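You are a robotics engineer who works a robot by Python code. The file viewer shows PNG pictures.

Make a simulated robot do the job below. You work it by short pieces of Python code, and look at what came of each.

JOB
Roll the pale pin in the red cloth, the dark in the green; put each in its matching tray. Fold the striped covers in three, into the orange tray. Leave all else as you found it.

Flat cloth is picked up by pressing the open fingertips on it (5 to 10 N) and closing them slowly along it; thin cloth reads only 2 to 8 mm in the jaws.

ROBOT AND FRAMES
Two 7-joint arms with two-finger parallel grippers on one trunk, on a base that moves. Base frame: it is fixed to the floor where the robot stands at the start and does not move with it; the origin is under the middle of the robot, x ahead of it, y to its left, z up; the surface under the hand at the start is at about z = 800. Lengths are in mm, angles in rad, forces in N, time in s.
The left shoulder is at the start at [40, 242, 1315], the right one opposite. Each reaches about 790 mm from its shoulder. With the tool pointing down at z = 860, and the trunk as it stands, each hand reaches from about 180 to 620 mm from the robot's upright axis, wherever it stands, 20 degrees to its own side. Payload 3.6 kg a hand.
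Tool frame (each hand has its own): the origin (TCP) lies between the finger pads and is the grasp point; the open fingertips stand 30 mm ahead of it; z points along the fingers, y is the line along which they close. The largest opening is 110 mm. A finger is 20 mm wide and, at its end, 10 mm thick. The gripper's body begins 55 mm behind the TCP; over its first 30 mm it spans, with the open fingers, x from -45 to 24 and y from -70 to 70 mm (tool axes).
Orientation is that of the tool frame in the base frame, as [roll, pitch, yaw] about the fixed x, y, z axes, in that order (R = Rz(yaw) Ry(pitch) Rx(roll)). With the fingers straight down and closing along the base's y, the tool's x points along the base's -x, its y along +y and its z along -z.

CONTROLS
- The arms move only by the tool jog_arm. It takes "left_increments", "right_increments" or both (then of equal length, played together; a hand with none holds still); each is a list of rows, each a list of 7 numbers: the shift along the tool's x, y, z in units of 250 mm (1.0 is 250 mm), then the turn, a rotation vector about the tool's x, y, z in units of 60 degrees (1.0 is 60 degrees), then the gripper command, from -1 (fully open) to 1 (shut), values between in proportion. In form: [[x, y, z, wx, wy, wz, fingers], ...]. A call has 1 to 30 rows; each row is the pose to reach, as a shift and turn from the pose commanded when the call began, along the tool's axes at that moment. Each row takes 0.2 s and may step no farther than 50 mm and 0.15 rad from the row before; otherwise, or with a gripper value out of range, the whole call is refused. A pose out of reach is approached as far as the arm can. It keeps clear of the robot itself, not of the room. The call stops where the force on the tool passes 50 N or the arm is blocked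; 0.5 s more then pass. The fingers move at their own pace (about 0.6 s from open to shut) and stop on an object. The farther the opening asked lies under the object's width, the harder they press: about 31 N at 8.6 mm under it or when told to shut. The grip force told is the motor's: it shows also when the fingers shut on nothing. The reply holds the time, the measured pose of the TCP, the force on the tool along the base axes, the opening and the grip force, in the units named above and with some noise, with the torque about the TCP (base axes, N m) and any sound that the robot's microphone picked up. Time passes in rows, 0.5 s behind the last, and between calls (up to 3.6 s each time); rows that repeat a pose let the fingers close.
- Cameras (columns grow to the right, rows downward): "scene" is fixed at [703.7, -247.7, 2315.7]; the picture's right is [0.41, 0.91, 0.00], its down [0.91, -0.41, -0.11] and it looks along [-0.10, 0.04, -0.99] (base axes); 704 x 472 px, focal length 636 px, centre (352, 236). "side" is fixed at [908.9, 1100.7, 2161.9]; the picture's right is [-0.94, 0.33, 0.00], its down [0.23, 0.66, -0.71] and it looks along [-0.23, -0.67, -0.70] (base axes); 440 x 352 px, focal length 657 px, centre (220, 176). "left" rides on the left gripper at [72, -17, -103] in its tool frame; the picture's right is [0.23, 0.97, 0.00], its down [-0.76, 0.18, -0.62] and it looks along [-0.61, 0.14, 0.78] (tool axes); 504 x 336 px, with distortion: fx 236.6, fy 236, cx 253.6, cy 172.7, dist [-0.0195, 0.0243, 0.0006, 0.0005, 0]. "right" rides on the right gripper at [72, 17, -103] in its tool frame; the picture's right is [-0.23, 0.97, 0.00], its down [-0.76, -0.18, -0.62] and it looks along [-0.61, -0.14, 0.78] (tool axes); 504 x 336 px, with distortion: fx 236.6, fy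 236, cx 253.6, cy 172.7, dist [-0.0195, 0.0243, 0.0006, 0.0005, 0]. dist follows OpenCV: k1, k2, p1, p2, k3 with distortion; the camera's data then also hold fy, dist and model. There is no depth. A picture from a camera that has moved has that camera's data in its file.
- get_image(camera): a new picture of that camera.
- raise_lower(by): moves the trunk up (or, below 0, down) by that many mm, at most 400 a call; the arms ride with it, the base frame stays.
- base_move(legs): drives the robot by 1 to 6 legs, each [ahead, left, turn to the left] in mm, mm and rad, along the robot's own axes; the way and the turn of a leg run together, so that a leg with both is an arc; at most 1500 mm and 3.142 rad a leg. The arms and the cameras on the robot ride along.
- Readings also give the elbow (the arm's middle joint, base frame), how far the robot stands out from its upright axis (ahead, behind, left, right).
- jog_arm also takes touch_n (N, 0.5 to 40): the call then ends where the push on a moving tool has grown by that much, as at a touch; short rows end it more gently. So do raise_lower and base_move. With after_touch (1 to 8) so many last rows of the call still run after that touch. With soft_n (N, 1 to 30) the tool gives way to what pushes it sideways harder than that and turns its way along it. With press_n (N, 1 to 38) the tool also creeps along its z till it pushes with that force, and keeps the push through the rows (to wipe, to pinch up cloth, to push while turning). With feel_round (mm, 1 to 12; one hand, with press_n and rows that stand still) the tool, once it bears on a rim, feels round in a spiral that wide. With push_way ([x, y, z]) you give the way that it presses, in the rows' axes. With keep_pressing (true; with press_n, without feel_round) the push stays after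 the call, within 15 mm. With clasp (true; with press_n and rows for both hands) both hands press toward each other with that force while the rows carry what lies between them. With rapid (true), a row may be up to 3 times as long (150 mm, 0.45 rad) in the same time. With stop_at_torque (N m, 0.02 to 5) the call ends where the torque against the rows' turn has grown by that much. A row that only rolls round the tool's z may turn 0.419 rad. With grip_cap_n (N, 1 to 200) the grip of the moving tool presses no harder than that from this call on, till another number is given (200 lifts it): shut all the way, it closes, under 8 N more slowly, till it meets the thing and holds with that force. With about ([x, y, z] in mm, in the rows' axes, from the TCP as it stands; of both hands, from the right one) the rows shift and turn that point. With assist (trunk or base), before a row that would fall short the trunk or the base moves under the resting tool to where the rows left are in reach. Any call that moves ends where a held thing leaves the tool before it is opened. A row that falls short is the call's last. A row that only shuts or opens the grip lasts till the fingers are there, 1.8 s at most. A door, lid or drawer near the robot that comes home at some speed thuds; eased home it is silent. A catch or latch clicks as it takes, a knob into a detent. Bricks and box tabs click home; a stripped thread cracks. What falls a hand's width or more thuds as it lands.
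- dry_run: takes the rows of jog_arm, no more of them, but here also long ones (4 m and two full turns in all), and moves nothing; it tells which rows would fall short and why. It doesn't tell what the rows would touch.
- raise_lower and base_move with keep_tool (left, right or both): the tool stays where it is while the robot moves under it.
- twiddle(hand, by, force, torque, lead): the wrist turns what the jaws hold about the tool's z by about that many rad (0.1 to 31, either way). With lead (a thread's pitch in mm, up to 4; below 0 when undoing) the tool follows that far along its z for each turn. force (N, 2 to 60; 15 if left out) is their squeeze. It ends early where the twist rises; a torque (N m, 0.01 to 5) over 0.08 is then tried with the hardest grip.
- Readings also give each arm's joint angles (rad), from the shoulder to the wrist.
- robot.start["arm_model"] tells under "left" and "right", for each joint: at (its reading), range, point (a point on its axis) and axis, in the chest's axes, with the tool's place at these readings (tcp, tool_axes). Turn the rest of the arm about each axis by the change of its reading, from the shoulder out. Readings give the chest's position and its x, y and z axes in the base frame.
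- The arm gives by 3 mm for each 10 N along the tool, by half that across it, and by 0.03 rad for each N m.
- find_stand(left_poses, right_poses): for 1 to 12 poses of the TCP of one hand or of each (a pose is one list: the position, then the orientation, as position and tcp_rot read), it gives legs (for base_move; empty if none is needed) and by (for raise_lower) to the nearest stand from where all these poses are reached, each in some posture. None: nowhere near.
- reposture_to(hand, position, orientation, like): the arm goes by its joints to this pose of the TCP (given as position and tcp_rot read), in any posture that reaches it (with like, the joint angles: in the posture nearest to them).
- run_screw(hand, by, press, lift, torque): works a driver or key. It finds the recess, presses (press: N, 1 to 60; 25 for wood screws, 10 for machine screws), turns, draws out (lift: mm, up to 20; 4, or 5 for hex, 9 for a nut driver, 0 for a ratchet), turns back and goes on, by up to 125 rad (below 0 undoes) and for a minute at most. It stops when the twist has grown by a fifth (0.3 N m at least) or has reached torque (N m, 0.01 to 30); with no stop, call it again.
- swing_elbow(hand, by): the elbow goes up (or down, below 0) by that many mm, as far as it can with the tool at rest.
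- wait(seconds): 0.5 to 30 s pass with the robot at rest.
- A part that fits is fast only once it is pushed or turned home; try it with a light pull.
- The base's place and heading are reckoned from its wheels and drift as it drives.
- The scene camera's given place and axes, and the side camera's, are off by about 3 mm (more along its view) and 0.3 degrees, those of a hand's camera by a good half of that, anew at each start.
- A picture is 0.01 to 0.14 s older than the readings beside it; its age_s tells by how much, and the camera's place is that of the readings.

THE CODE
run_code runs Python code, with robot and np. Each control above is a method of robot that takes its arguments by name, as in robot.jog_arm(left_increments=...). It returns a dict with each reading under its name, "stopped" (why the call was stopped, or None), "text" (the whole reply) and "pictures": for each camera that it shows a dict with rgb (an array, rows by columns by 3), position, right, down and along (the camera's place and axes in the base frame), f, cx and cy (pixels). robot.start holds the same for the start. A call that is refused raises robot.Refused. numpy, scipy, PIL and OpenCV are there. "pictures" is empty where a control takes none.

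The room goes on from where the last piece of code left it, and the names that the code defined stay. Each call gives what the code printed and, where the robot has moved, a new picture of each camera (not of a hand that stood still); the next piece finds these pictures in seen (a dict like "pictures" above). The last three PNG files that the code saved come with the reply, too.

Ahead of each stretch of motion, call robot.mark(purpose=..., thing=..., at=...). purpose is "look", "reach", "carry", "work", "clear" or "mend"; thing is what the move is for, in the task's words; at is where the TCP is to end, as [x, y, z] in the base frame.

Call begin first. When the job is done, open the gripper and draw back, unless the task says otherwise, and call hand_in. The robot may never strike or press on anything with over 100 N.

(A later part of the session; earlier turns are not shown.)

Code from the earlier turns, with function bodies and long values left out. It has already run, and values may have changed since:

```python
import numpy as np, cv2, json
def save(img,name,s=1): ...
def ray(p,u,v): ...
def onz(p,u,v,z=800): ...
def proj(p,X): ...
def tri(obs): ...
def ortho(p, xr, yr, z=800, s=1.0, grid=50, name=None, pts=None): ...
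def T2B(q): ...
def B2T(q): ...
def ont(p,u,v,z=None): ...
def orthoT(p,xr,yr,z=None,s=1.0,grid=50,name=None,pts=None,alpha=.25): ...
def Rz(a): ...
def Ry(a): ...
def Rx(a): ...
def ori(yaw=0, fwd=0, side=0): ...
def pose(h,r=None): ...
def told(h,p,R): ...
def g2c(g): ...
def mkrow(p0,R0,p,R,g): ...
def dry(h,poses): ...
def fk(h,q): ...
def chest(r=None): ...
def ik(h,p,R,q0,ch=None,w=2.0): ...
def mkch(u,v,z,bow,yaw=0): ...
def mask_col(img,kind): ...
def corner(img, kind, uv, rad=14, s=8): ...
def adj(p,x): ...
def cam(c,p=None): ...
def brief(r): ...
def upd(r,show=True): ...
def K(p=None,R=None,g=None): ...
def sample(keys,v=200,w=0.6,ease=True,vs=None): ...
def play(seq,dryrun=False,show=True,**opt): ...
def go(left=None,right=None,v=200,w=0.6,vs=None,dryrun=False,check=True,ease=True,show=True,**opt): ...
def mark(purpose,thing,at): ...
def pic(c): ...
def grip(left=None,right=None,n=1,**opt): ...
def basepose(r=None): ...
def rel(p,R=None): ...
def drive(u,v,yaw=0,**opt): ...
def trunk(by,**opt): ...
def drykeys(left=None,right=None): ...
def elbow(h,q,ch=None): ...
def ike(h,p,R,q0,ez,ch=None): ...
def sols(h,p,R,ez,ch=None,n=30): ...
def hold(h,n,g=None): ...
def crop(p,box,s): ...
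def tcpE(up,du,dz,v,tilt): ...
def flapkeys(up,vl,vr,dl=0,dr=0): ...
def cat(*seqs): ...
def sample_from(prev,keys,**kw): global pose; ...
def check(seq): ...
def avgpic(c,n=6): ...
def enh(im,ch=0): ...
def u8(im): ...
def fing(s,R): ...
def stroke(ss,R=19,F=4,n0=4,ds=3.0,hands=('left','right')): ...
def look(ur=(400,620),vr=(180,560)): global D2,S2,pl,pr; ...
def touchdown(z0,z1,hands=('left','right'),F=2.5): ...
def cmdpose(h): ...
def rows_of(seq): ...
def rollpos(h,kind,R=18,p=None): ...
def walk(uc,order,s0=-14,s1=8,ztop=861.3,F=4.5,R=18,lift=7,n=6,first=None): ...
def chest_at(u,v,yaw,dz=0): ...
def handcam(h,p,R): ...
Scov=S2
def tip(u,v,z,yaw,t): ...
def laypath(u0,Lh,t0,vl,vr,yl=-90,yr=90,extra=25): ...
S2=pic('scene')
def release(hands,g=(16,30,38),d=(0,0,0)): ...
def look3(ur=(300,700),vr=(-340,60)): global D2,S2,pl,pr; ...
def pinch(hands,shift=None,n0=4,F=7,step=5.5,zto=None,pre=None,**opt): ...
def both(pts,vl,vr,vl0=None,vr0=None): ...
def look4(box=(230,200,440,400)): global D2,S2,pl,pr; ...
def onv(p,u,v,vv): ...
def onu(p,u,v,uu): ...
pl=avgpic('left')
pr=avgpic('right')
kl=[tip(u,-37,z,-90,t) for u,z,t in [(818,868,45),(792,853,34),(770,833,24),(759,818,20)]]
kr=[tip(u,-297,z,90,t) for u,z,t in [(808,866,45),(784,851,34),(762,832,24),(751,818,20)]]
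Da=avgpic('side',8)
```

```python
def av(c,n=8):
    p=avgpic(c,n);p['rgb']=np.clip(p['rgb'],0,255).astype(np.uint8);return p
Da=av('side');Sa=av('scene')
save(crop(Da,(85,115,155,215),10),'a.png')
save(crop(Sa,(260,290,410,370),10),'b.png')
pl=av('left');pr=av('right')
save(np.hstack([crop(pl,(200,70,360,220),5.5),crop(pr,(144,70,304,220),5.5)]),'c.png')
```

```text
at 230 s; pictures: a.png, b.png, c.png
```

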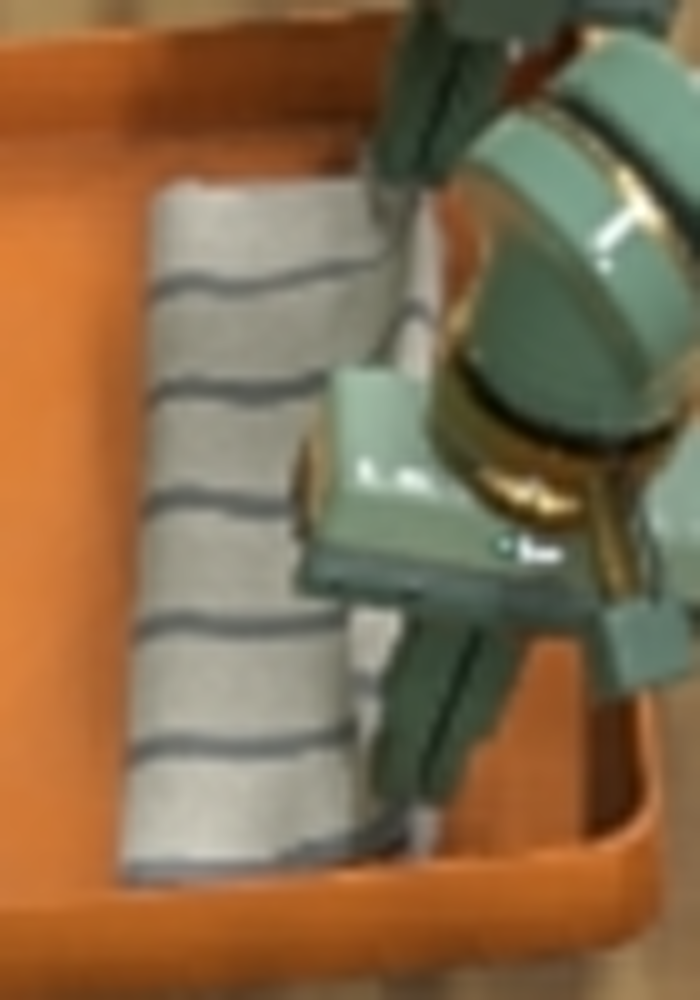

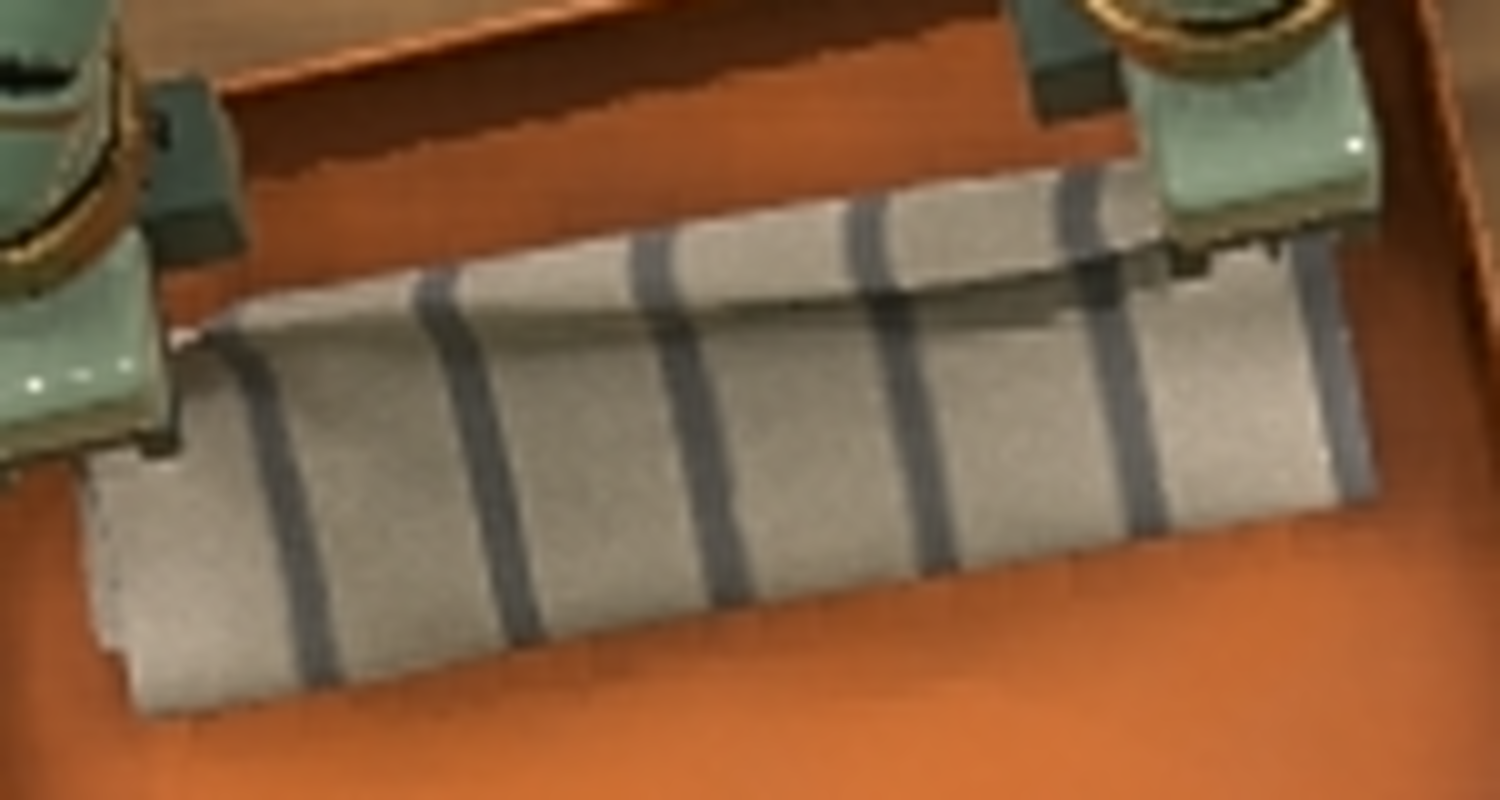

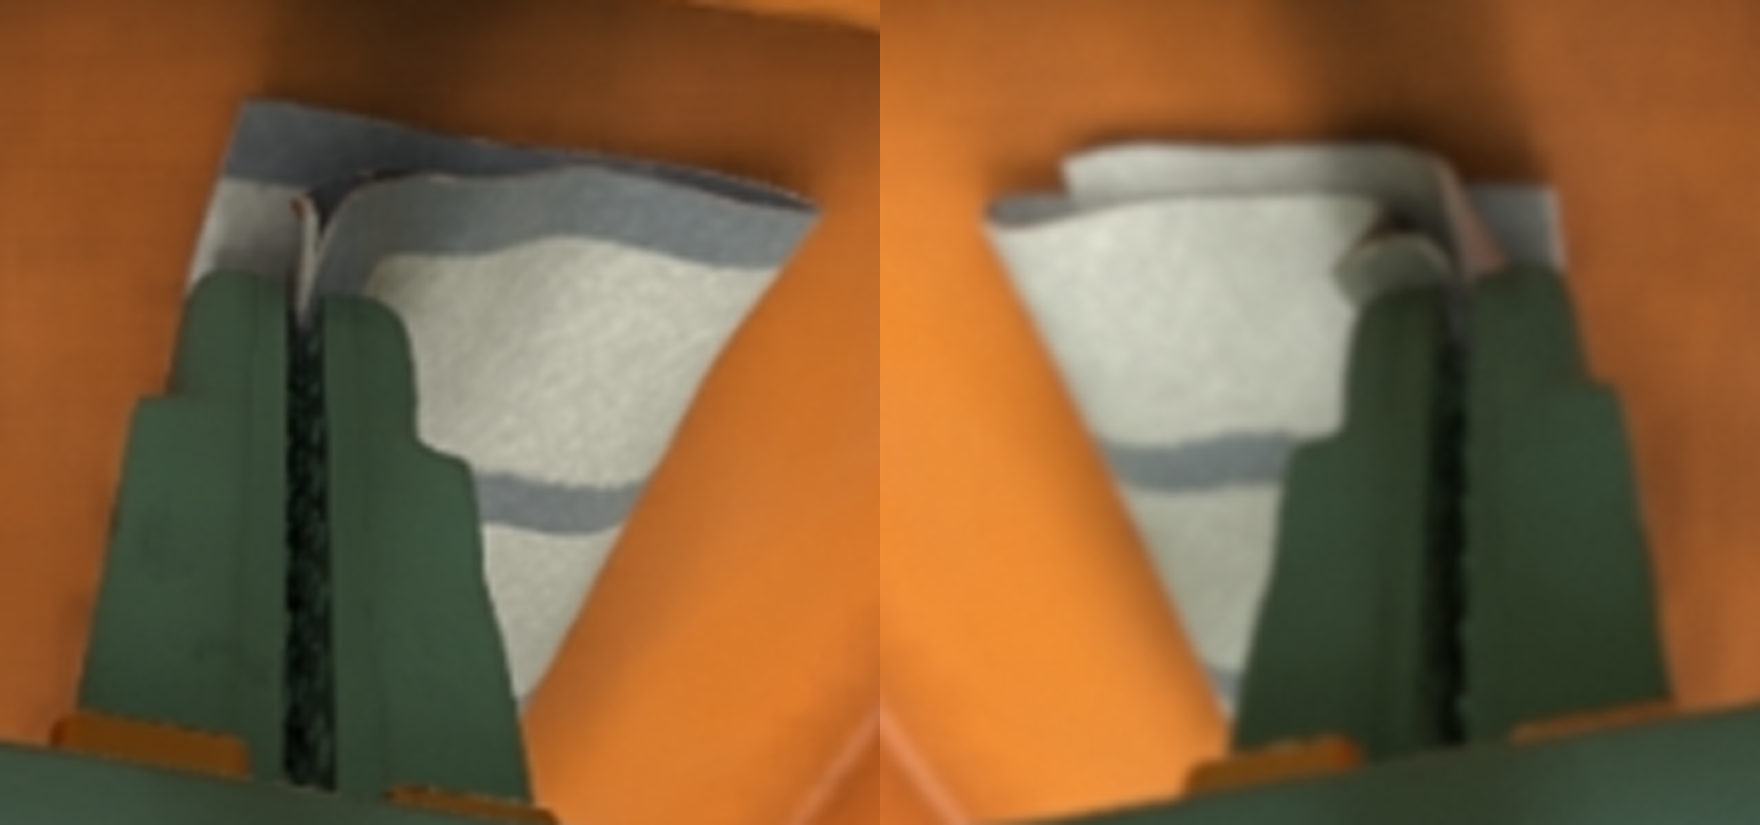

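```python
def tg(u,v,z,yaw,t,g): k=tip(u,v,z,yaw,t);return (k[0],k[1],g)
kl=[tg(756,-37,816,-90,25,0),tg(750,-37,817,-90,25,14),tg(746,-37,818,-90,24,22),tg(739,-37,827,-90,20,22),tg(738,-37,880,-90,15,22)]
kr=[tg(750,-297,816,90,25,0),tg(745,-297,817,90,25,14),tg(742,-297,818,90,22,22),tg(737,-297,827,90,16,22),tg(736,-297,880,90,14,22)]
mark('clear','grey striped cover',kr[-1][0])
r=go(left=kl,right=kr,vs=[35,15,15,35,120],w=0.45,ease=False)
look4()
orthoT(S2,(680,960),(-370,30),z=810,s=3,grid=20,name='c.png')
```

```text
t=232.5 stop=None
 left p=[730.3 -36.  909.3] z=[ 0.26 -0.   -0.97] yaw=-89.6 F=[0.2 0.6 0.6] gap=22.6 grip=0.0 q=[ 1.26  0.2  -0.88  0.9   1.28 -1.77 -0.5 ]
 right p=[ 728.7 -298.   909. ] z=[ 0.24 -0.   -0.97] yaw=90.4 F=[0.4 0.2 0.1] gap=21.8 grip=0.0 q=[ 1.45  0.09 -1.35  0.72  1.57 -1.55 -0.51]
 left joints allow a turn about the tool's z of: [2.443, -4.014] | right joints allow a turn about the tool's z of: [3.491, -2.443]
at 232 s; pictures: scene, right, left, side, a.png, b.png, c.png
```

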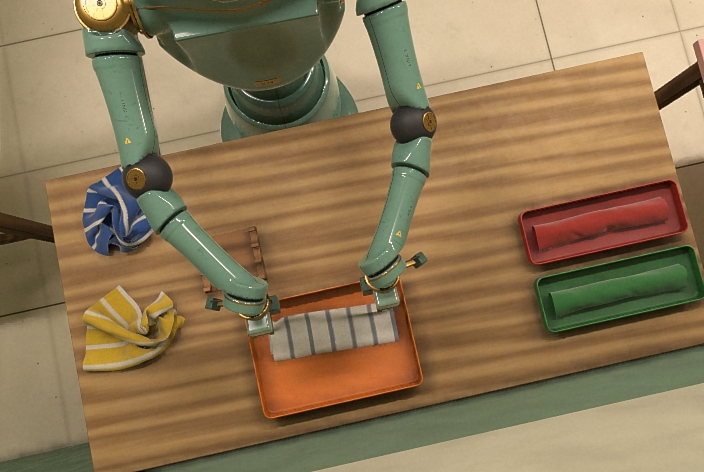

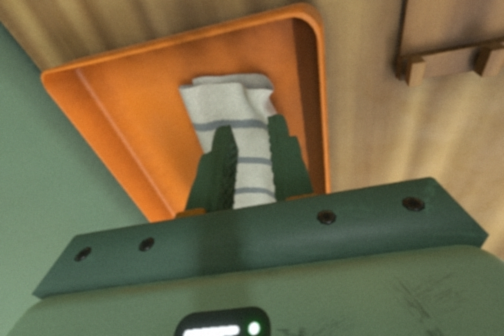

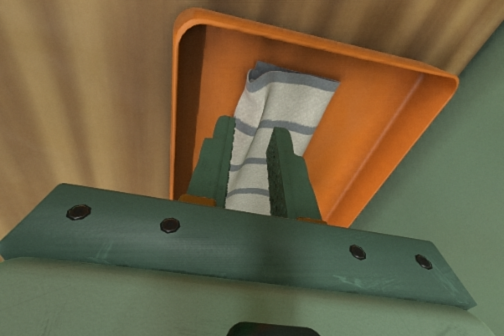

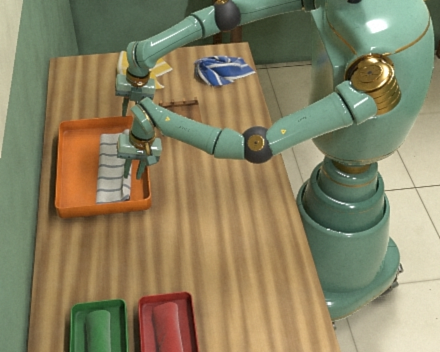

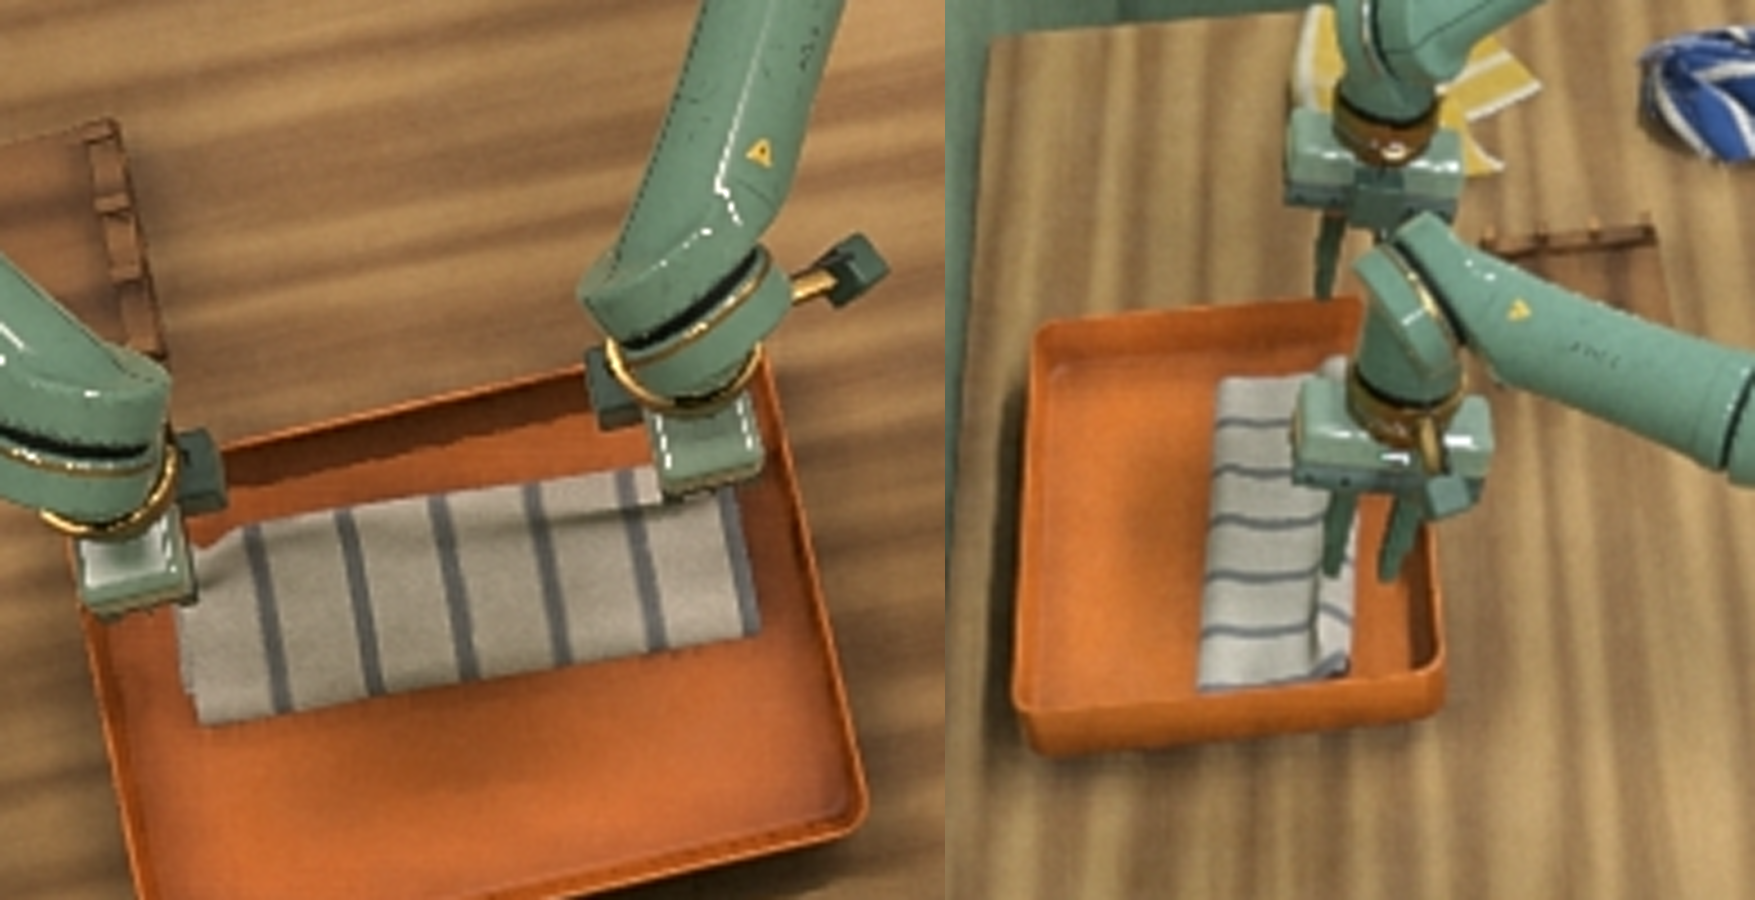

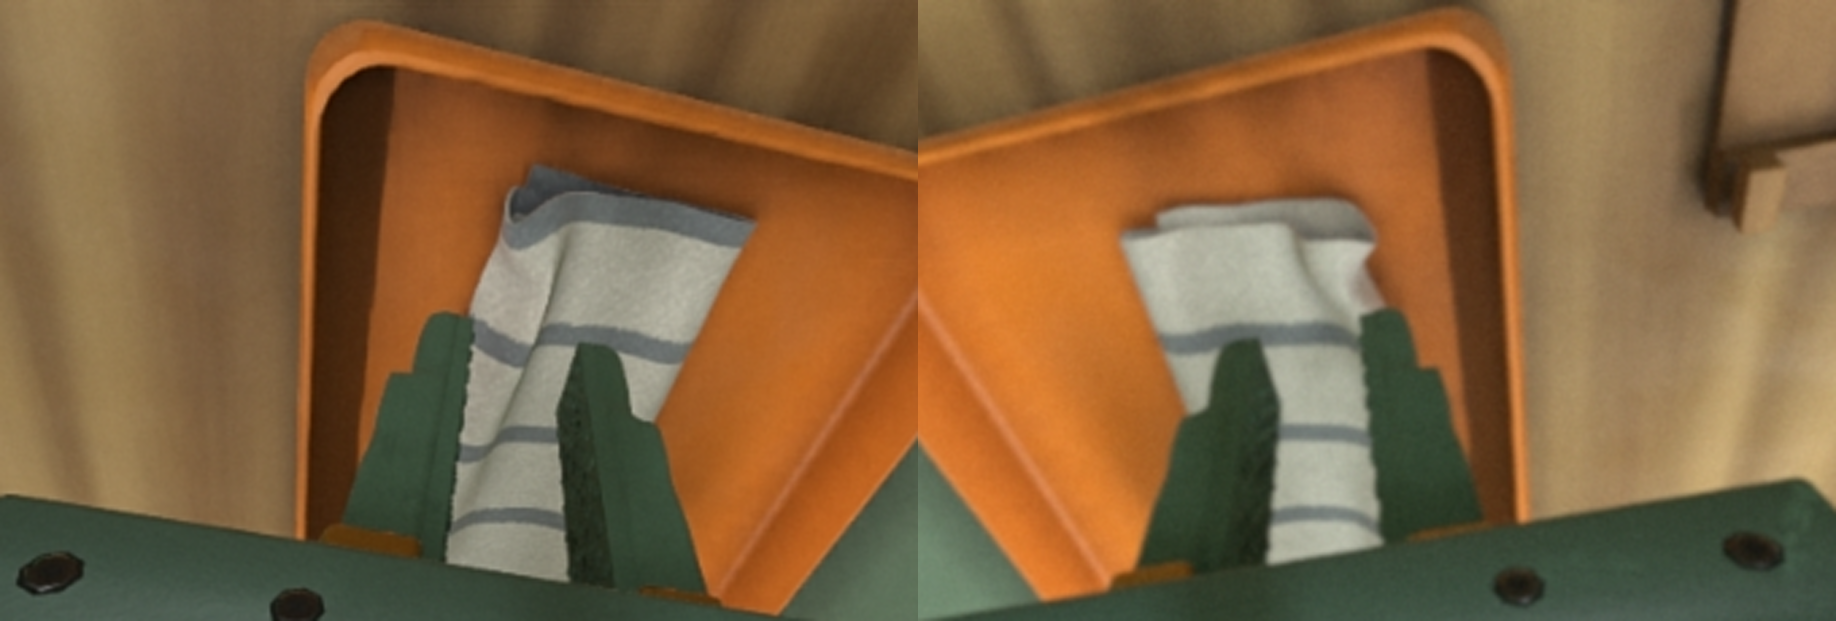

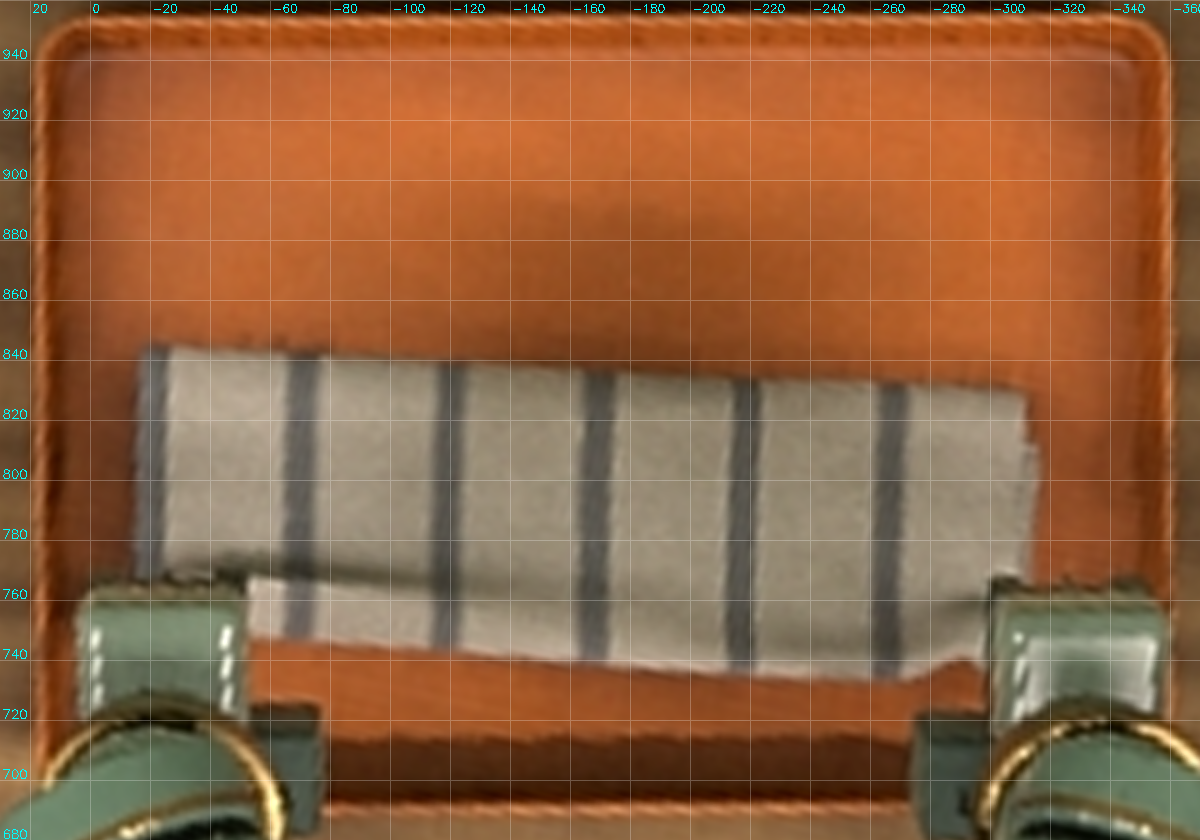

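```python
Da=av('side');Sa=av('scene');pl=av('left');pr=av('right')
save(crop(Da,(85,115,155,215),10),'a.png')
save(np.hstack([crop(pl,(200,40,360,190),5.5),crop(pr,(150,40,310,190),5.5)]),'c.png')
for x,y in [(515,188),(508,200),(520,220),(565,192),(530,166),(757,218)]:
    print(np.round(onv(pl,60+x/2.7,y/2.7,-16),1), np.round(ont(pl,60+x/2.7,y/2.7,803),1))
for x,y in [(1375,242),(1345,203),(1160,213),(1122,233),(1290,225),(1305,240)]:
    print(np.round(onv(pr,104+(x-918)/2.7,y/2.7,-312),1), np.round(ont(pr,104+(x-918)/2.7,y/2.7,805),1))
```

```text
[747.5 -16.  816.3] [751.8 -19.7 803. ]
[742.3 -16.  828.8] [750.4 -23.6 803. ]
[741.9 -16.  843.9] [755.8 -29.2 803. ]
[765.1 -16.  811.4] [768.5 -18.2 803. ]
[759.9 -16.  788.3] [755.  -12.5 803. ]
[844.2 -16.  801.2] [842.8 -15.6 803. ]
[ 726.6 -312.   844.5] [ 736.2 -297.6  805. ]
[ 742.7 -312.   807.9] [ 743.5 -311.1  805. ]
[ 820.1 -312.   784.7] [ 807.9 -317.4  805. ]
[ 827.5 -312.   801.9] [ 825.4 -312.9  805. ]
[ 757.1 -312.   821. ] [ 763.2 -306.9  805. ]
[ 748.3 -312.   835.8] [ 759.3 -301.4  805. ]
at 232 s; pictures: a.png, c.png
```

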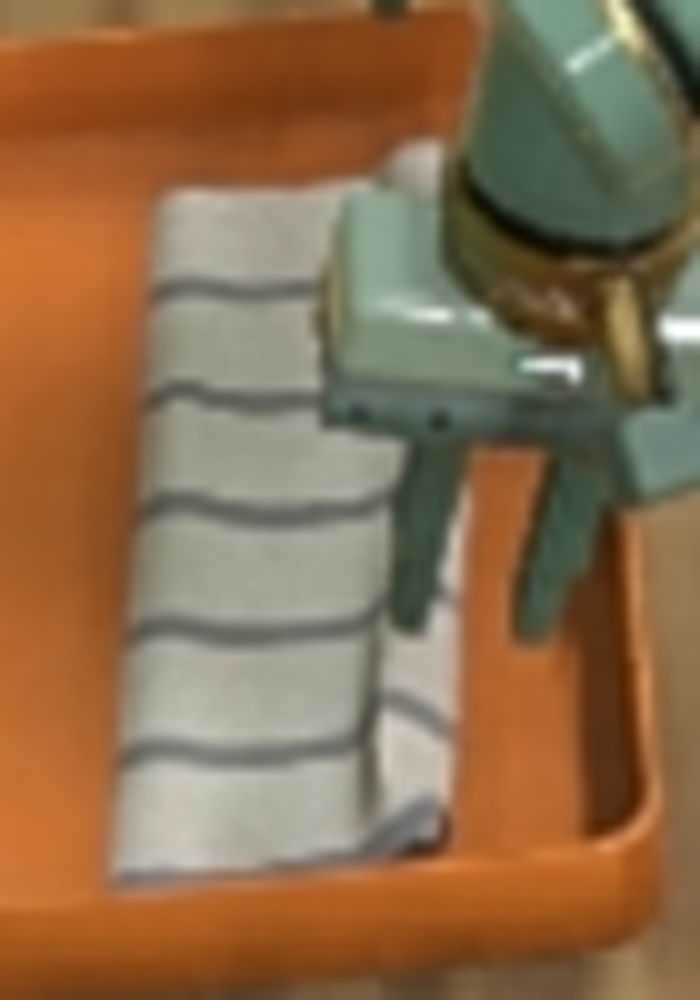

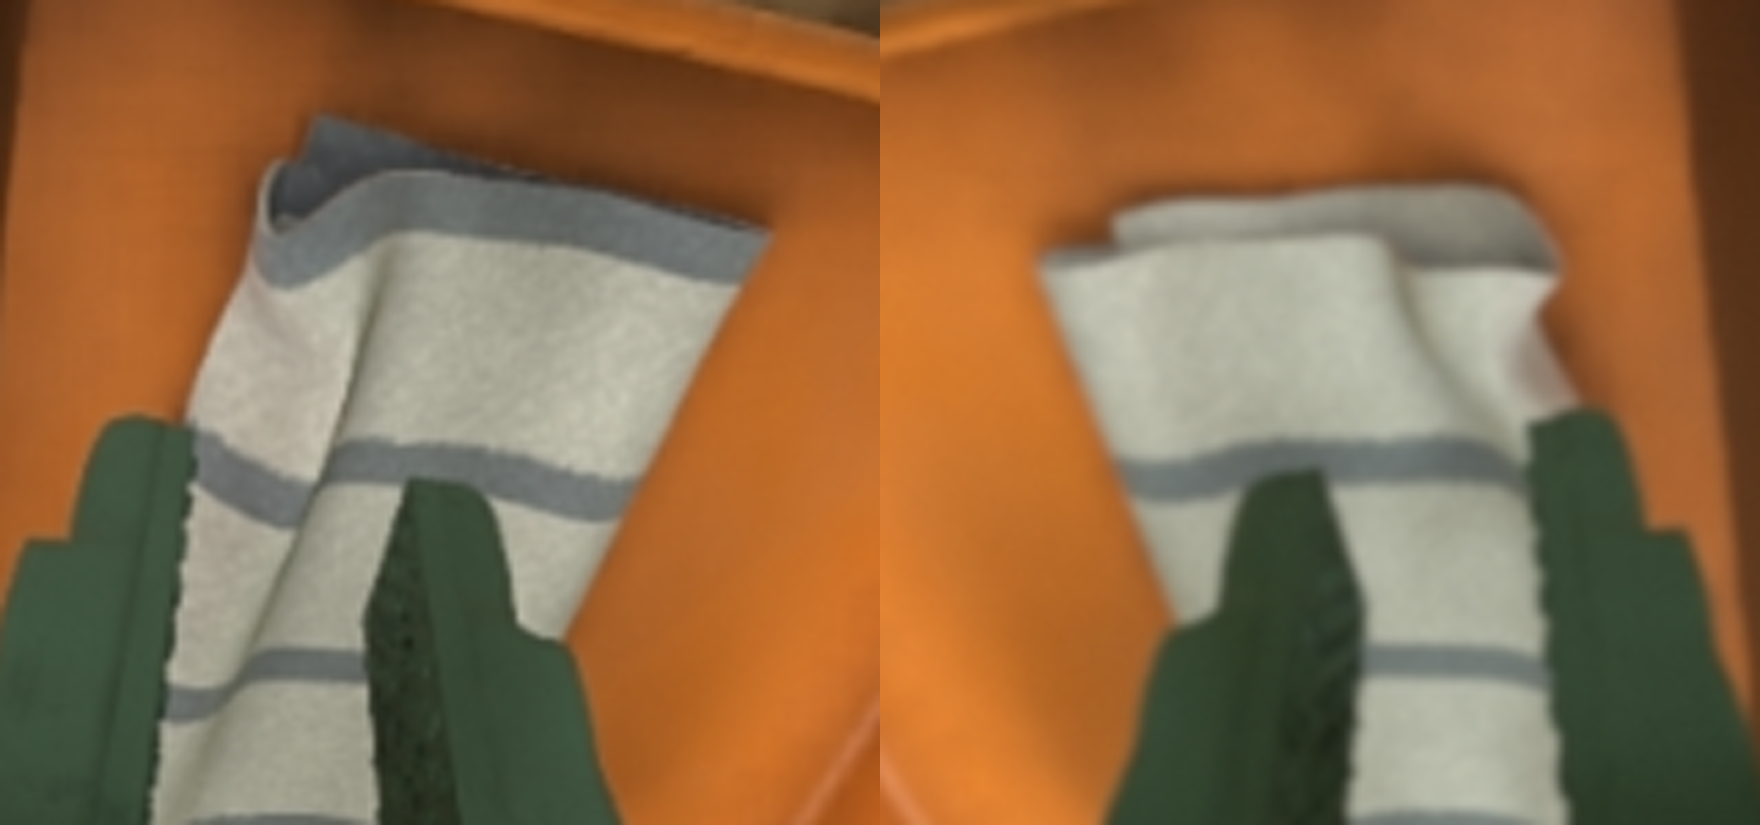

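```python
kl=[tg(764,-44,838,-90,14,4),tg(757,-44,816,-90,13,4),tg(755,-44,807.5,-90,13,4)]
kr=[tg(753,-294,838,90,12,4),tg(747,-294,816,90,11,4),tg(745,-294,807.5,90,11,4)]
mark('work','grey striped cover',kr[-1][0])
r=go(left=kl,right=kr,vs=[110,55,25],w=0.45,ease=False)
look4()
```

```text
Traceback (most recent call last):
  File "code87", line 4, in <module>
    r=go(left=kl,right=kr,vs=[110,55,25],w=0.45,ease=False)
  File "code9", line 74, in go
    if 'short' in t: raise RuntimeError(t)
                     ^^^^^^^^^^^^^^^^^^^^^
RuntimeError: left hand would fall short: row 3, 4, 5, 6, 7 (row 3: the arm is stretched; short by 7.0 mm and 0.0 rad; the last pose is in reach with the trunk moved by -100.0 mm; with assist the robot looks for a place from which the rows are in reach)
right hand would fall short: row 2, 3, 4, 5, 6, 7 (row 2: the arm is stretched; short by 9.0 mm and 0.0 rad; the last pose is in reach with the trunk moved by -150.0 mm; with assist the robot looks for a place from which the rows are in reach)
at 232 s; pictures: scene, side
```

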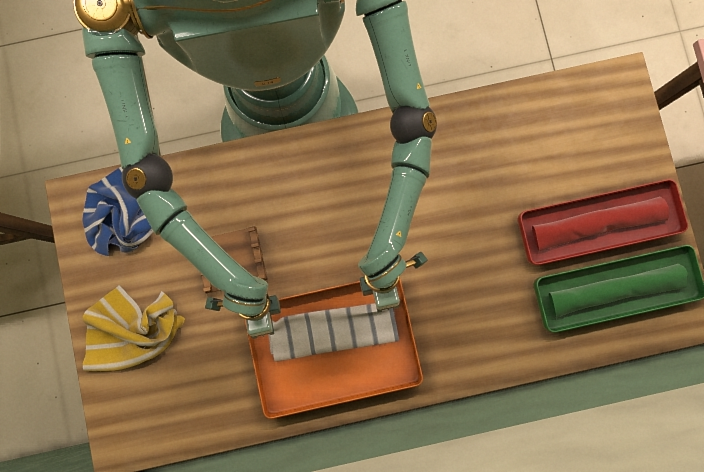

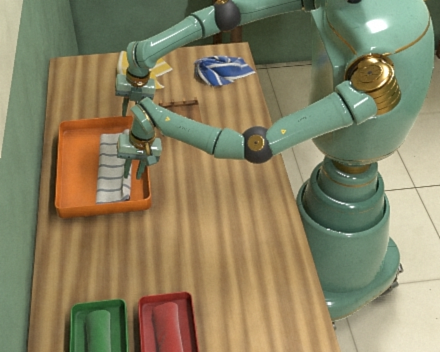

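```python
kl=[tg(765,-44,840,-90,21,2),tg(760,-44,819,-90,22,2),tg(758,-44,809.5,-90,22,2)]
kr=[tg(754,-294,840,90,21,2),tg(750,-294,819,90,22,2),tg(748,-294,809.5,90,22,2)]
mark('work','grey striped cover',kr[-1][0])
r=go(left=kl,right=kr,vs=[110,55,25],w=0.45,ease=False)
look4()
```

```text
t=234.3 stop=None
 left p=[747.  -44.5 837.6] z=[ 0.37 -0.01 -0.93] yaw=-90.1 F=[-0.2  0.9  1.1] gap=0.0 grip=24.7 q=[ 1.19  0.13 -0.95  0.72  1.05 -1.37 -0.67]
 right p=[ 737.  -293.3  837.9] z=[ 0.37  0.   -0.93] yaw=89.8 F=[0.2 0.2 0.7] gap=0.0 grip=24.1 q=[ 1.34  0.06 -1.41  0.66  1.34 -1.23 -0.57]
 left joints allow a turn about the tool's z of: [2.269, -3.84] | right joints allow a turn about the tool's z of: [3.665, -2.443]
at 234 s; pictures: scene, right, left, side, a.png, b.png
```

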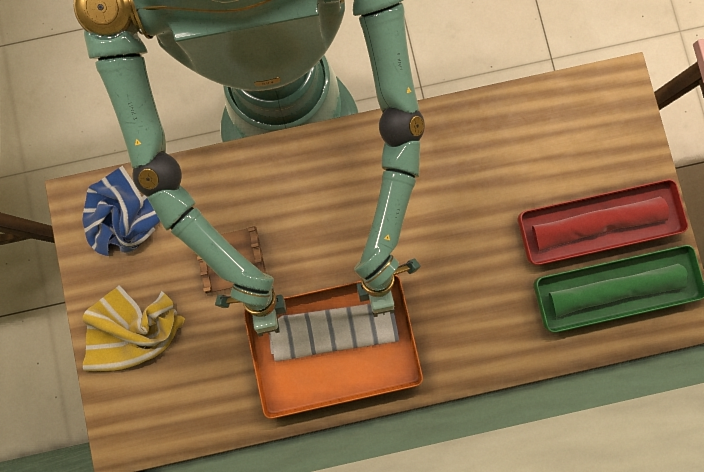

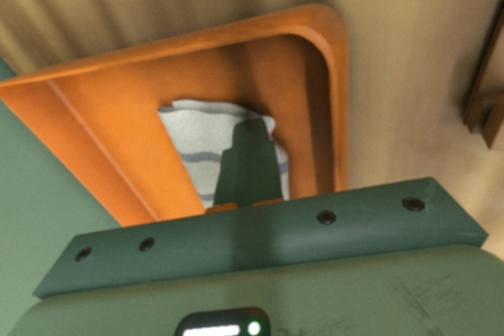

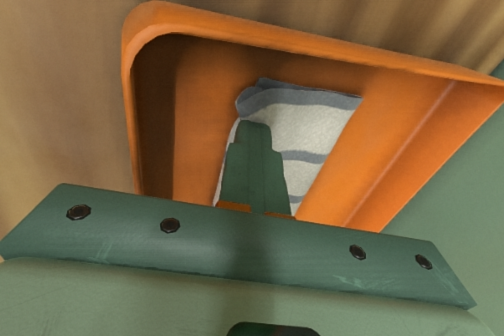

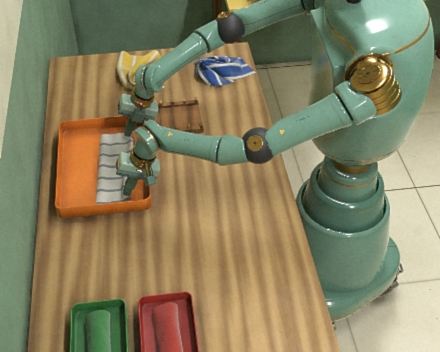

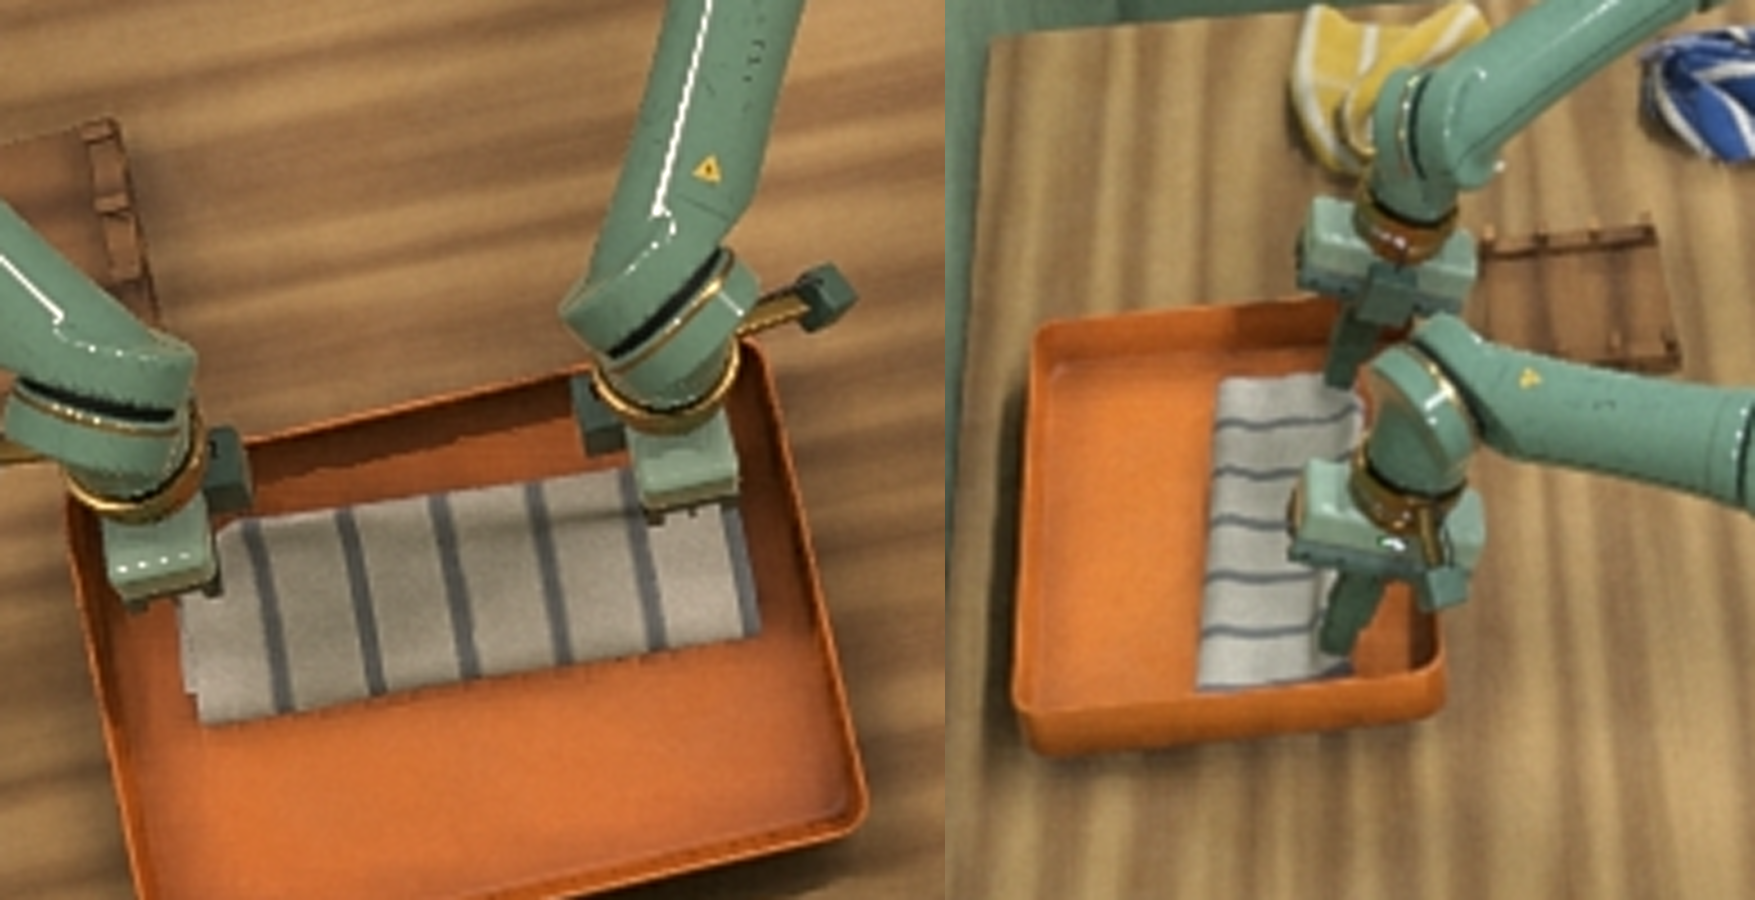

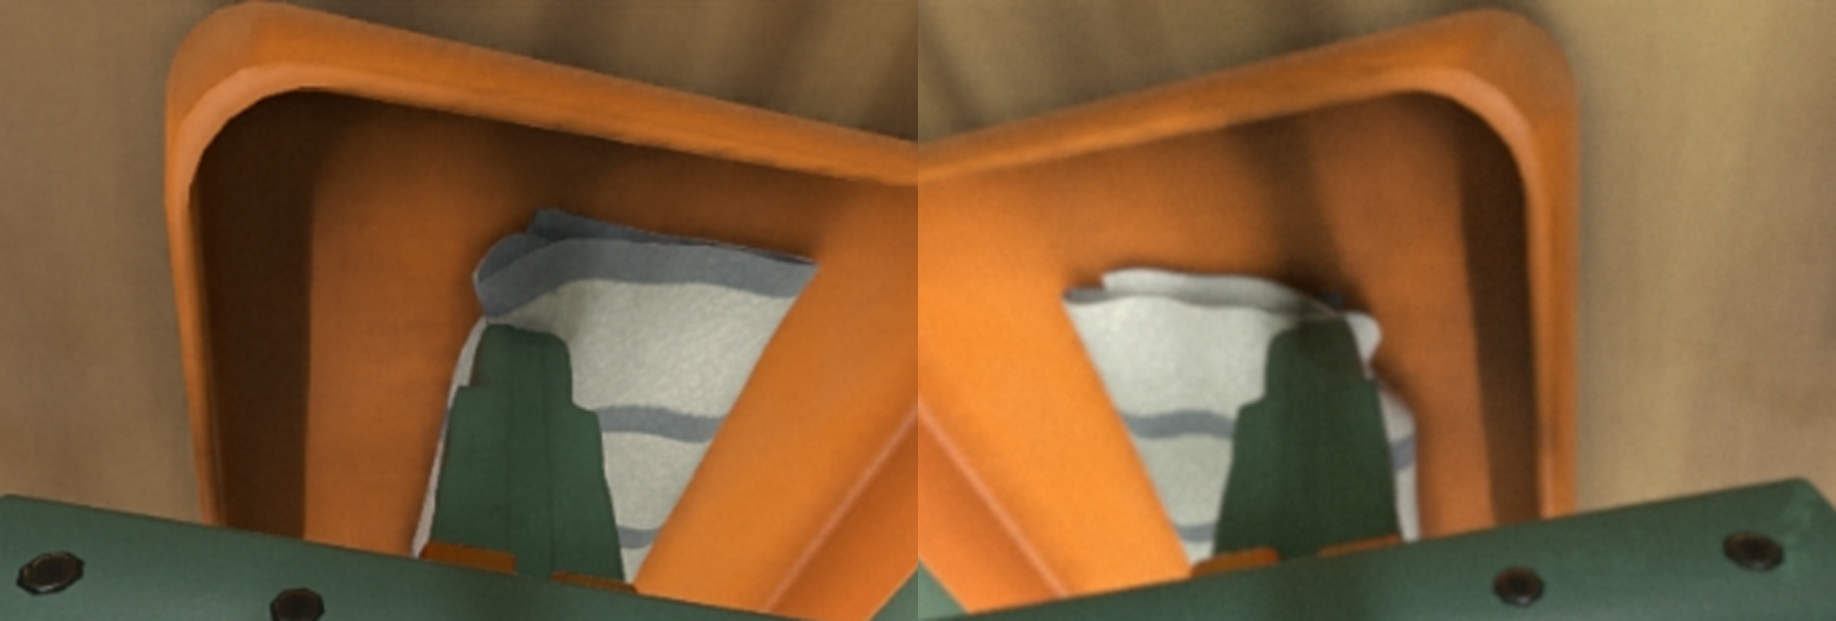

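```python
Sc=dict(Scov);Sc['rgb']=u8(Sc['rgb'])
orthoT(Sc,(270,540),(-740,-470),z=803,s=4,grid=20,name='a.png')
orthoT(Sc,(540,810),(-780,-470),z=803,s=3.6,grid=20,name='b.png')
Da=av('side');save(crop(Da,(105,35,265,105),10),'c.png')
```

```text
at 234 s; pictures: a.png, b.png, c.png
```

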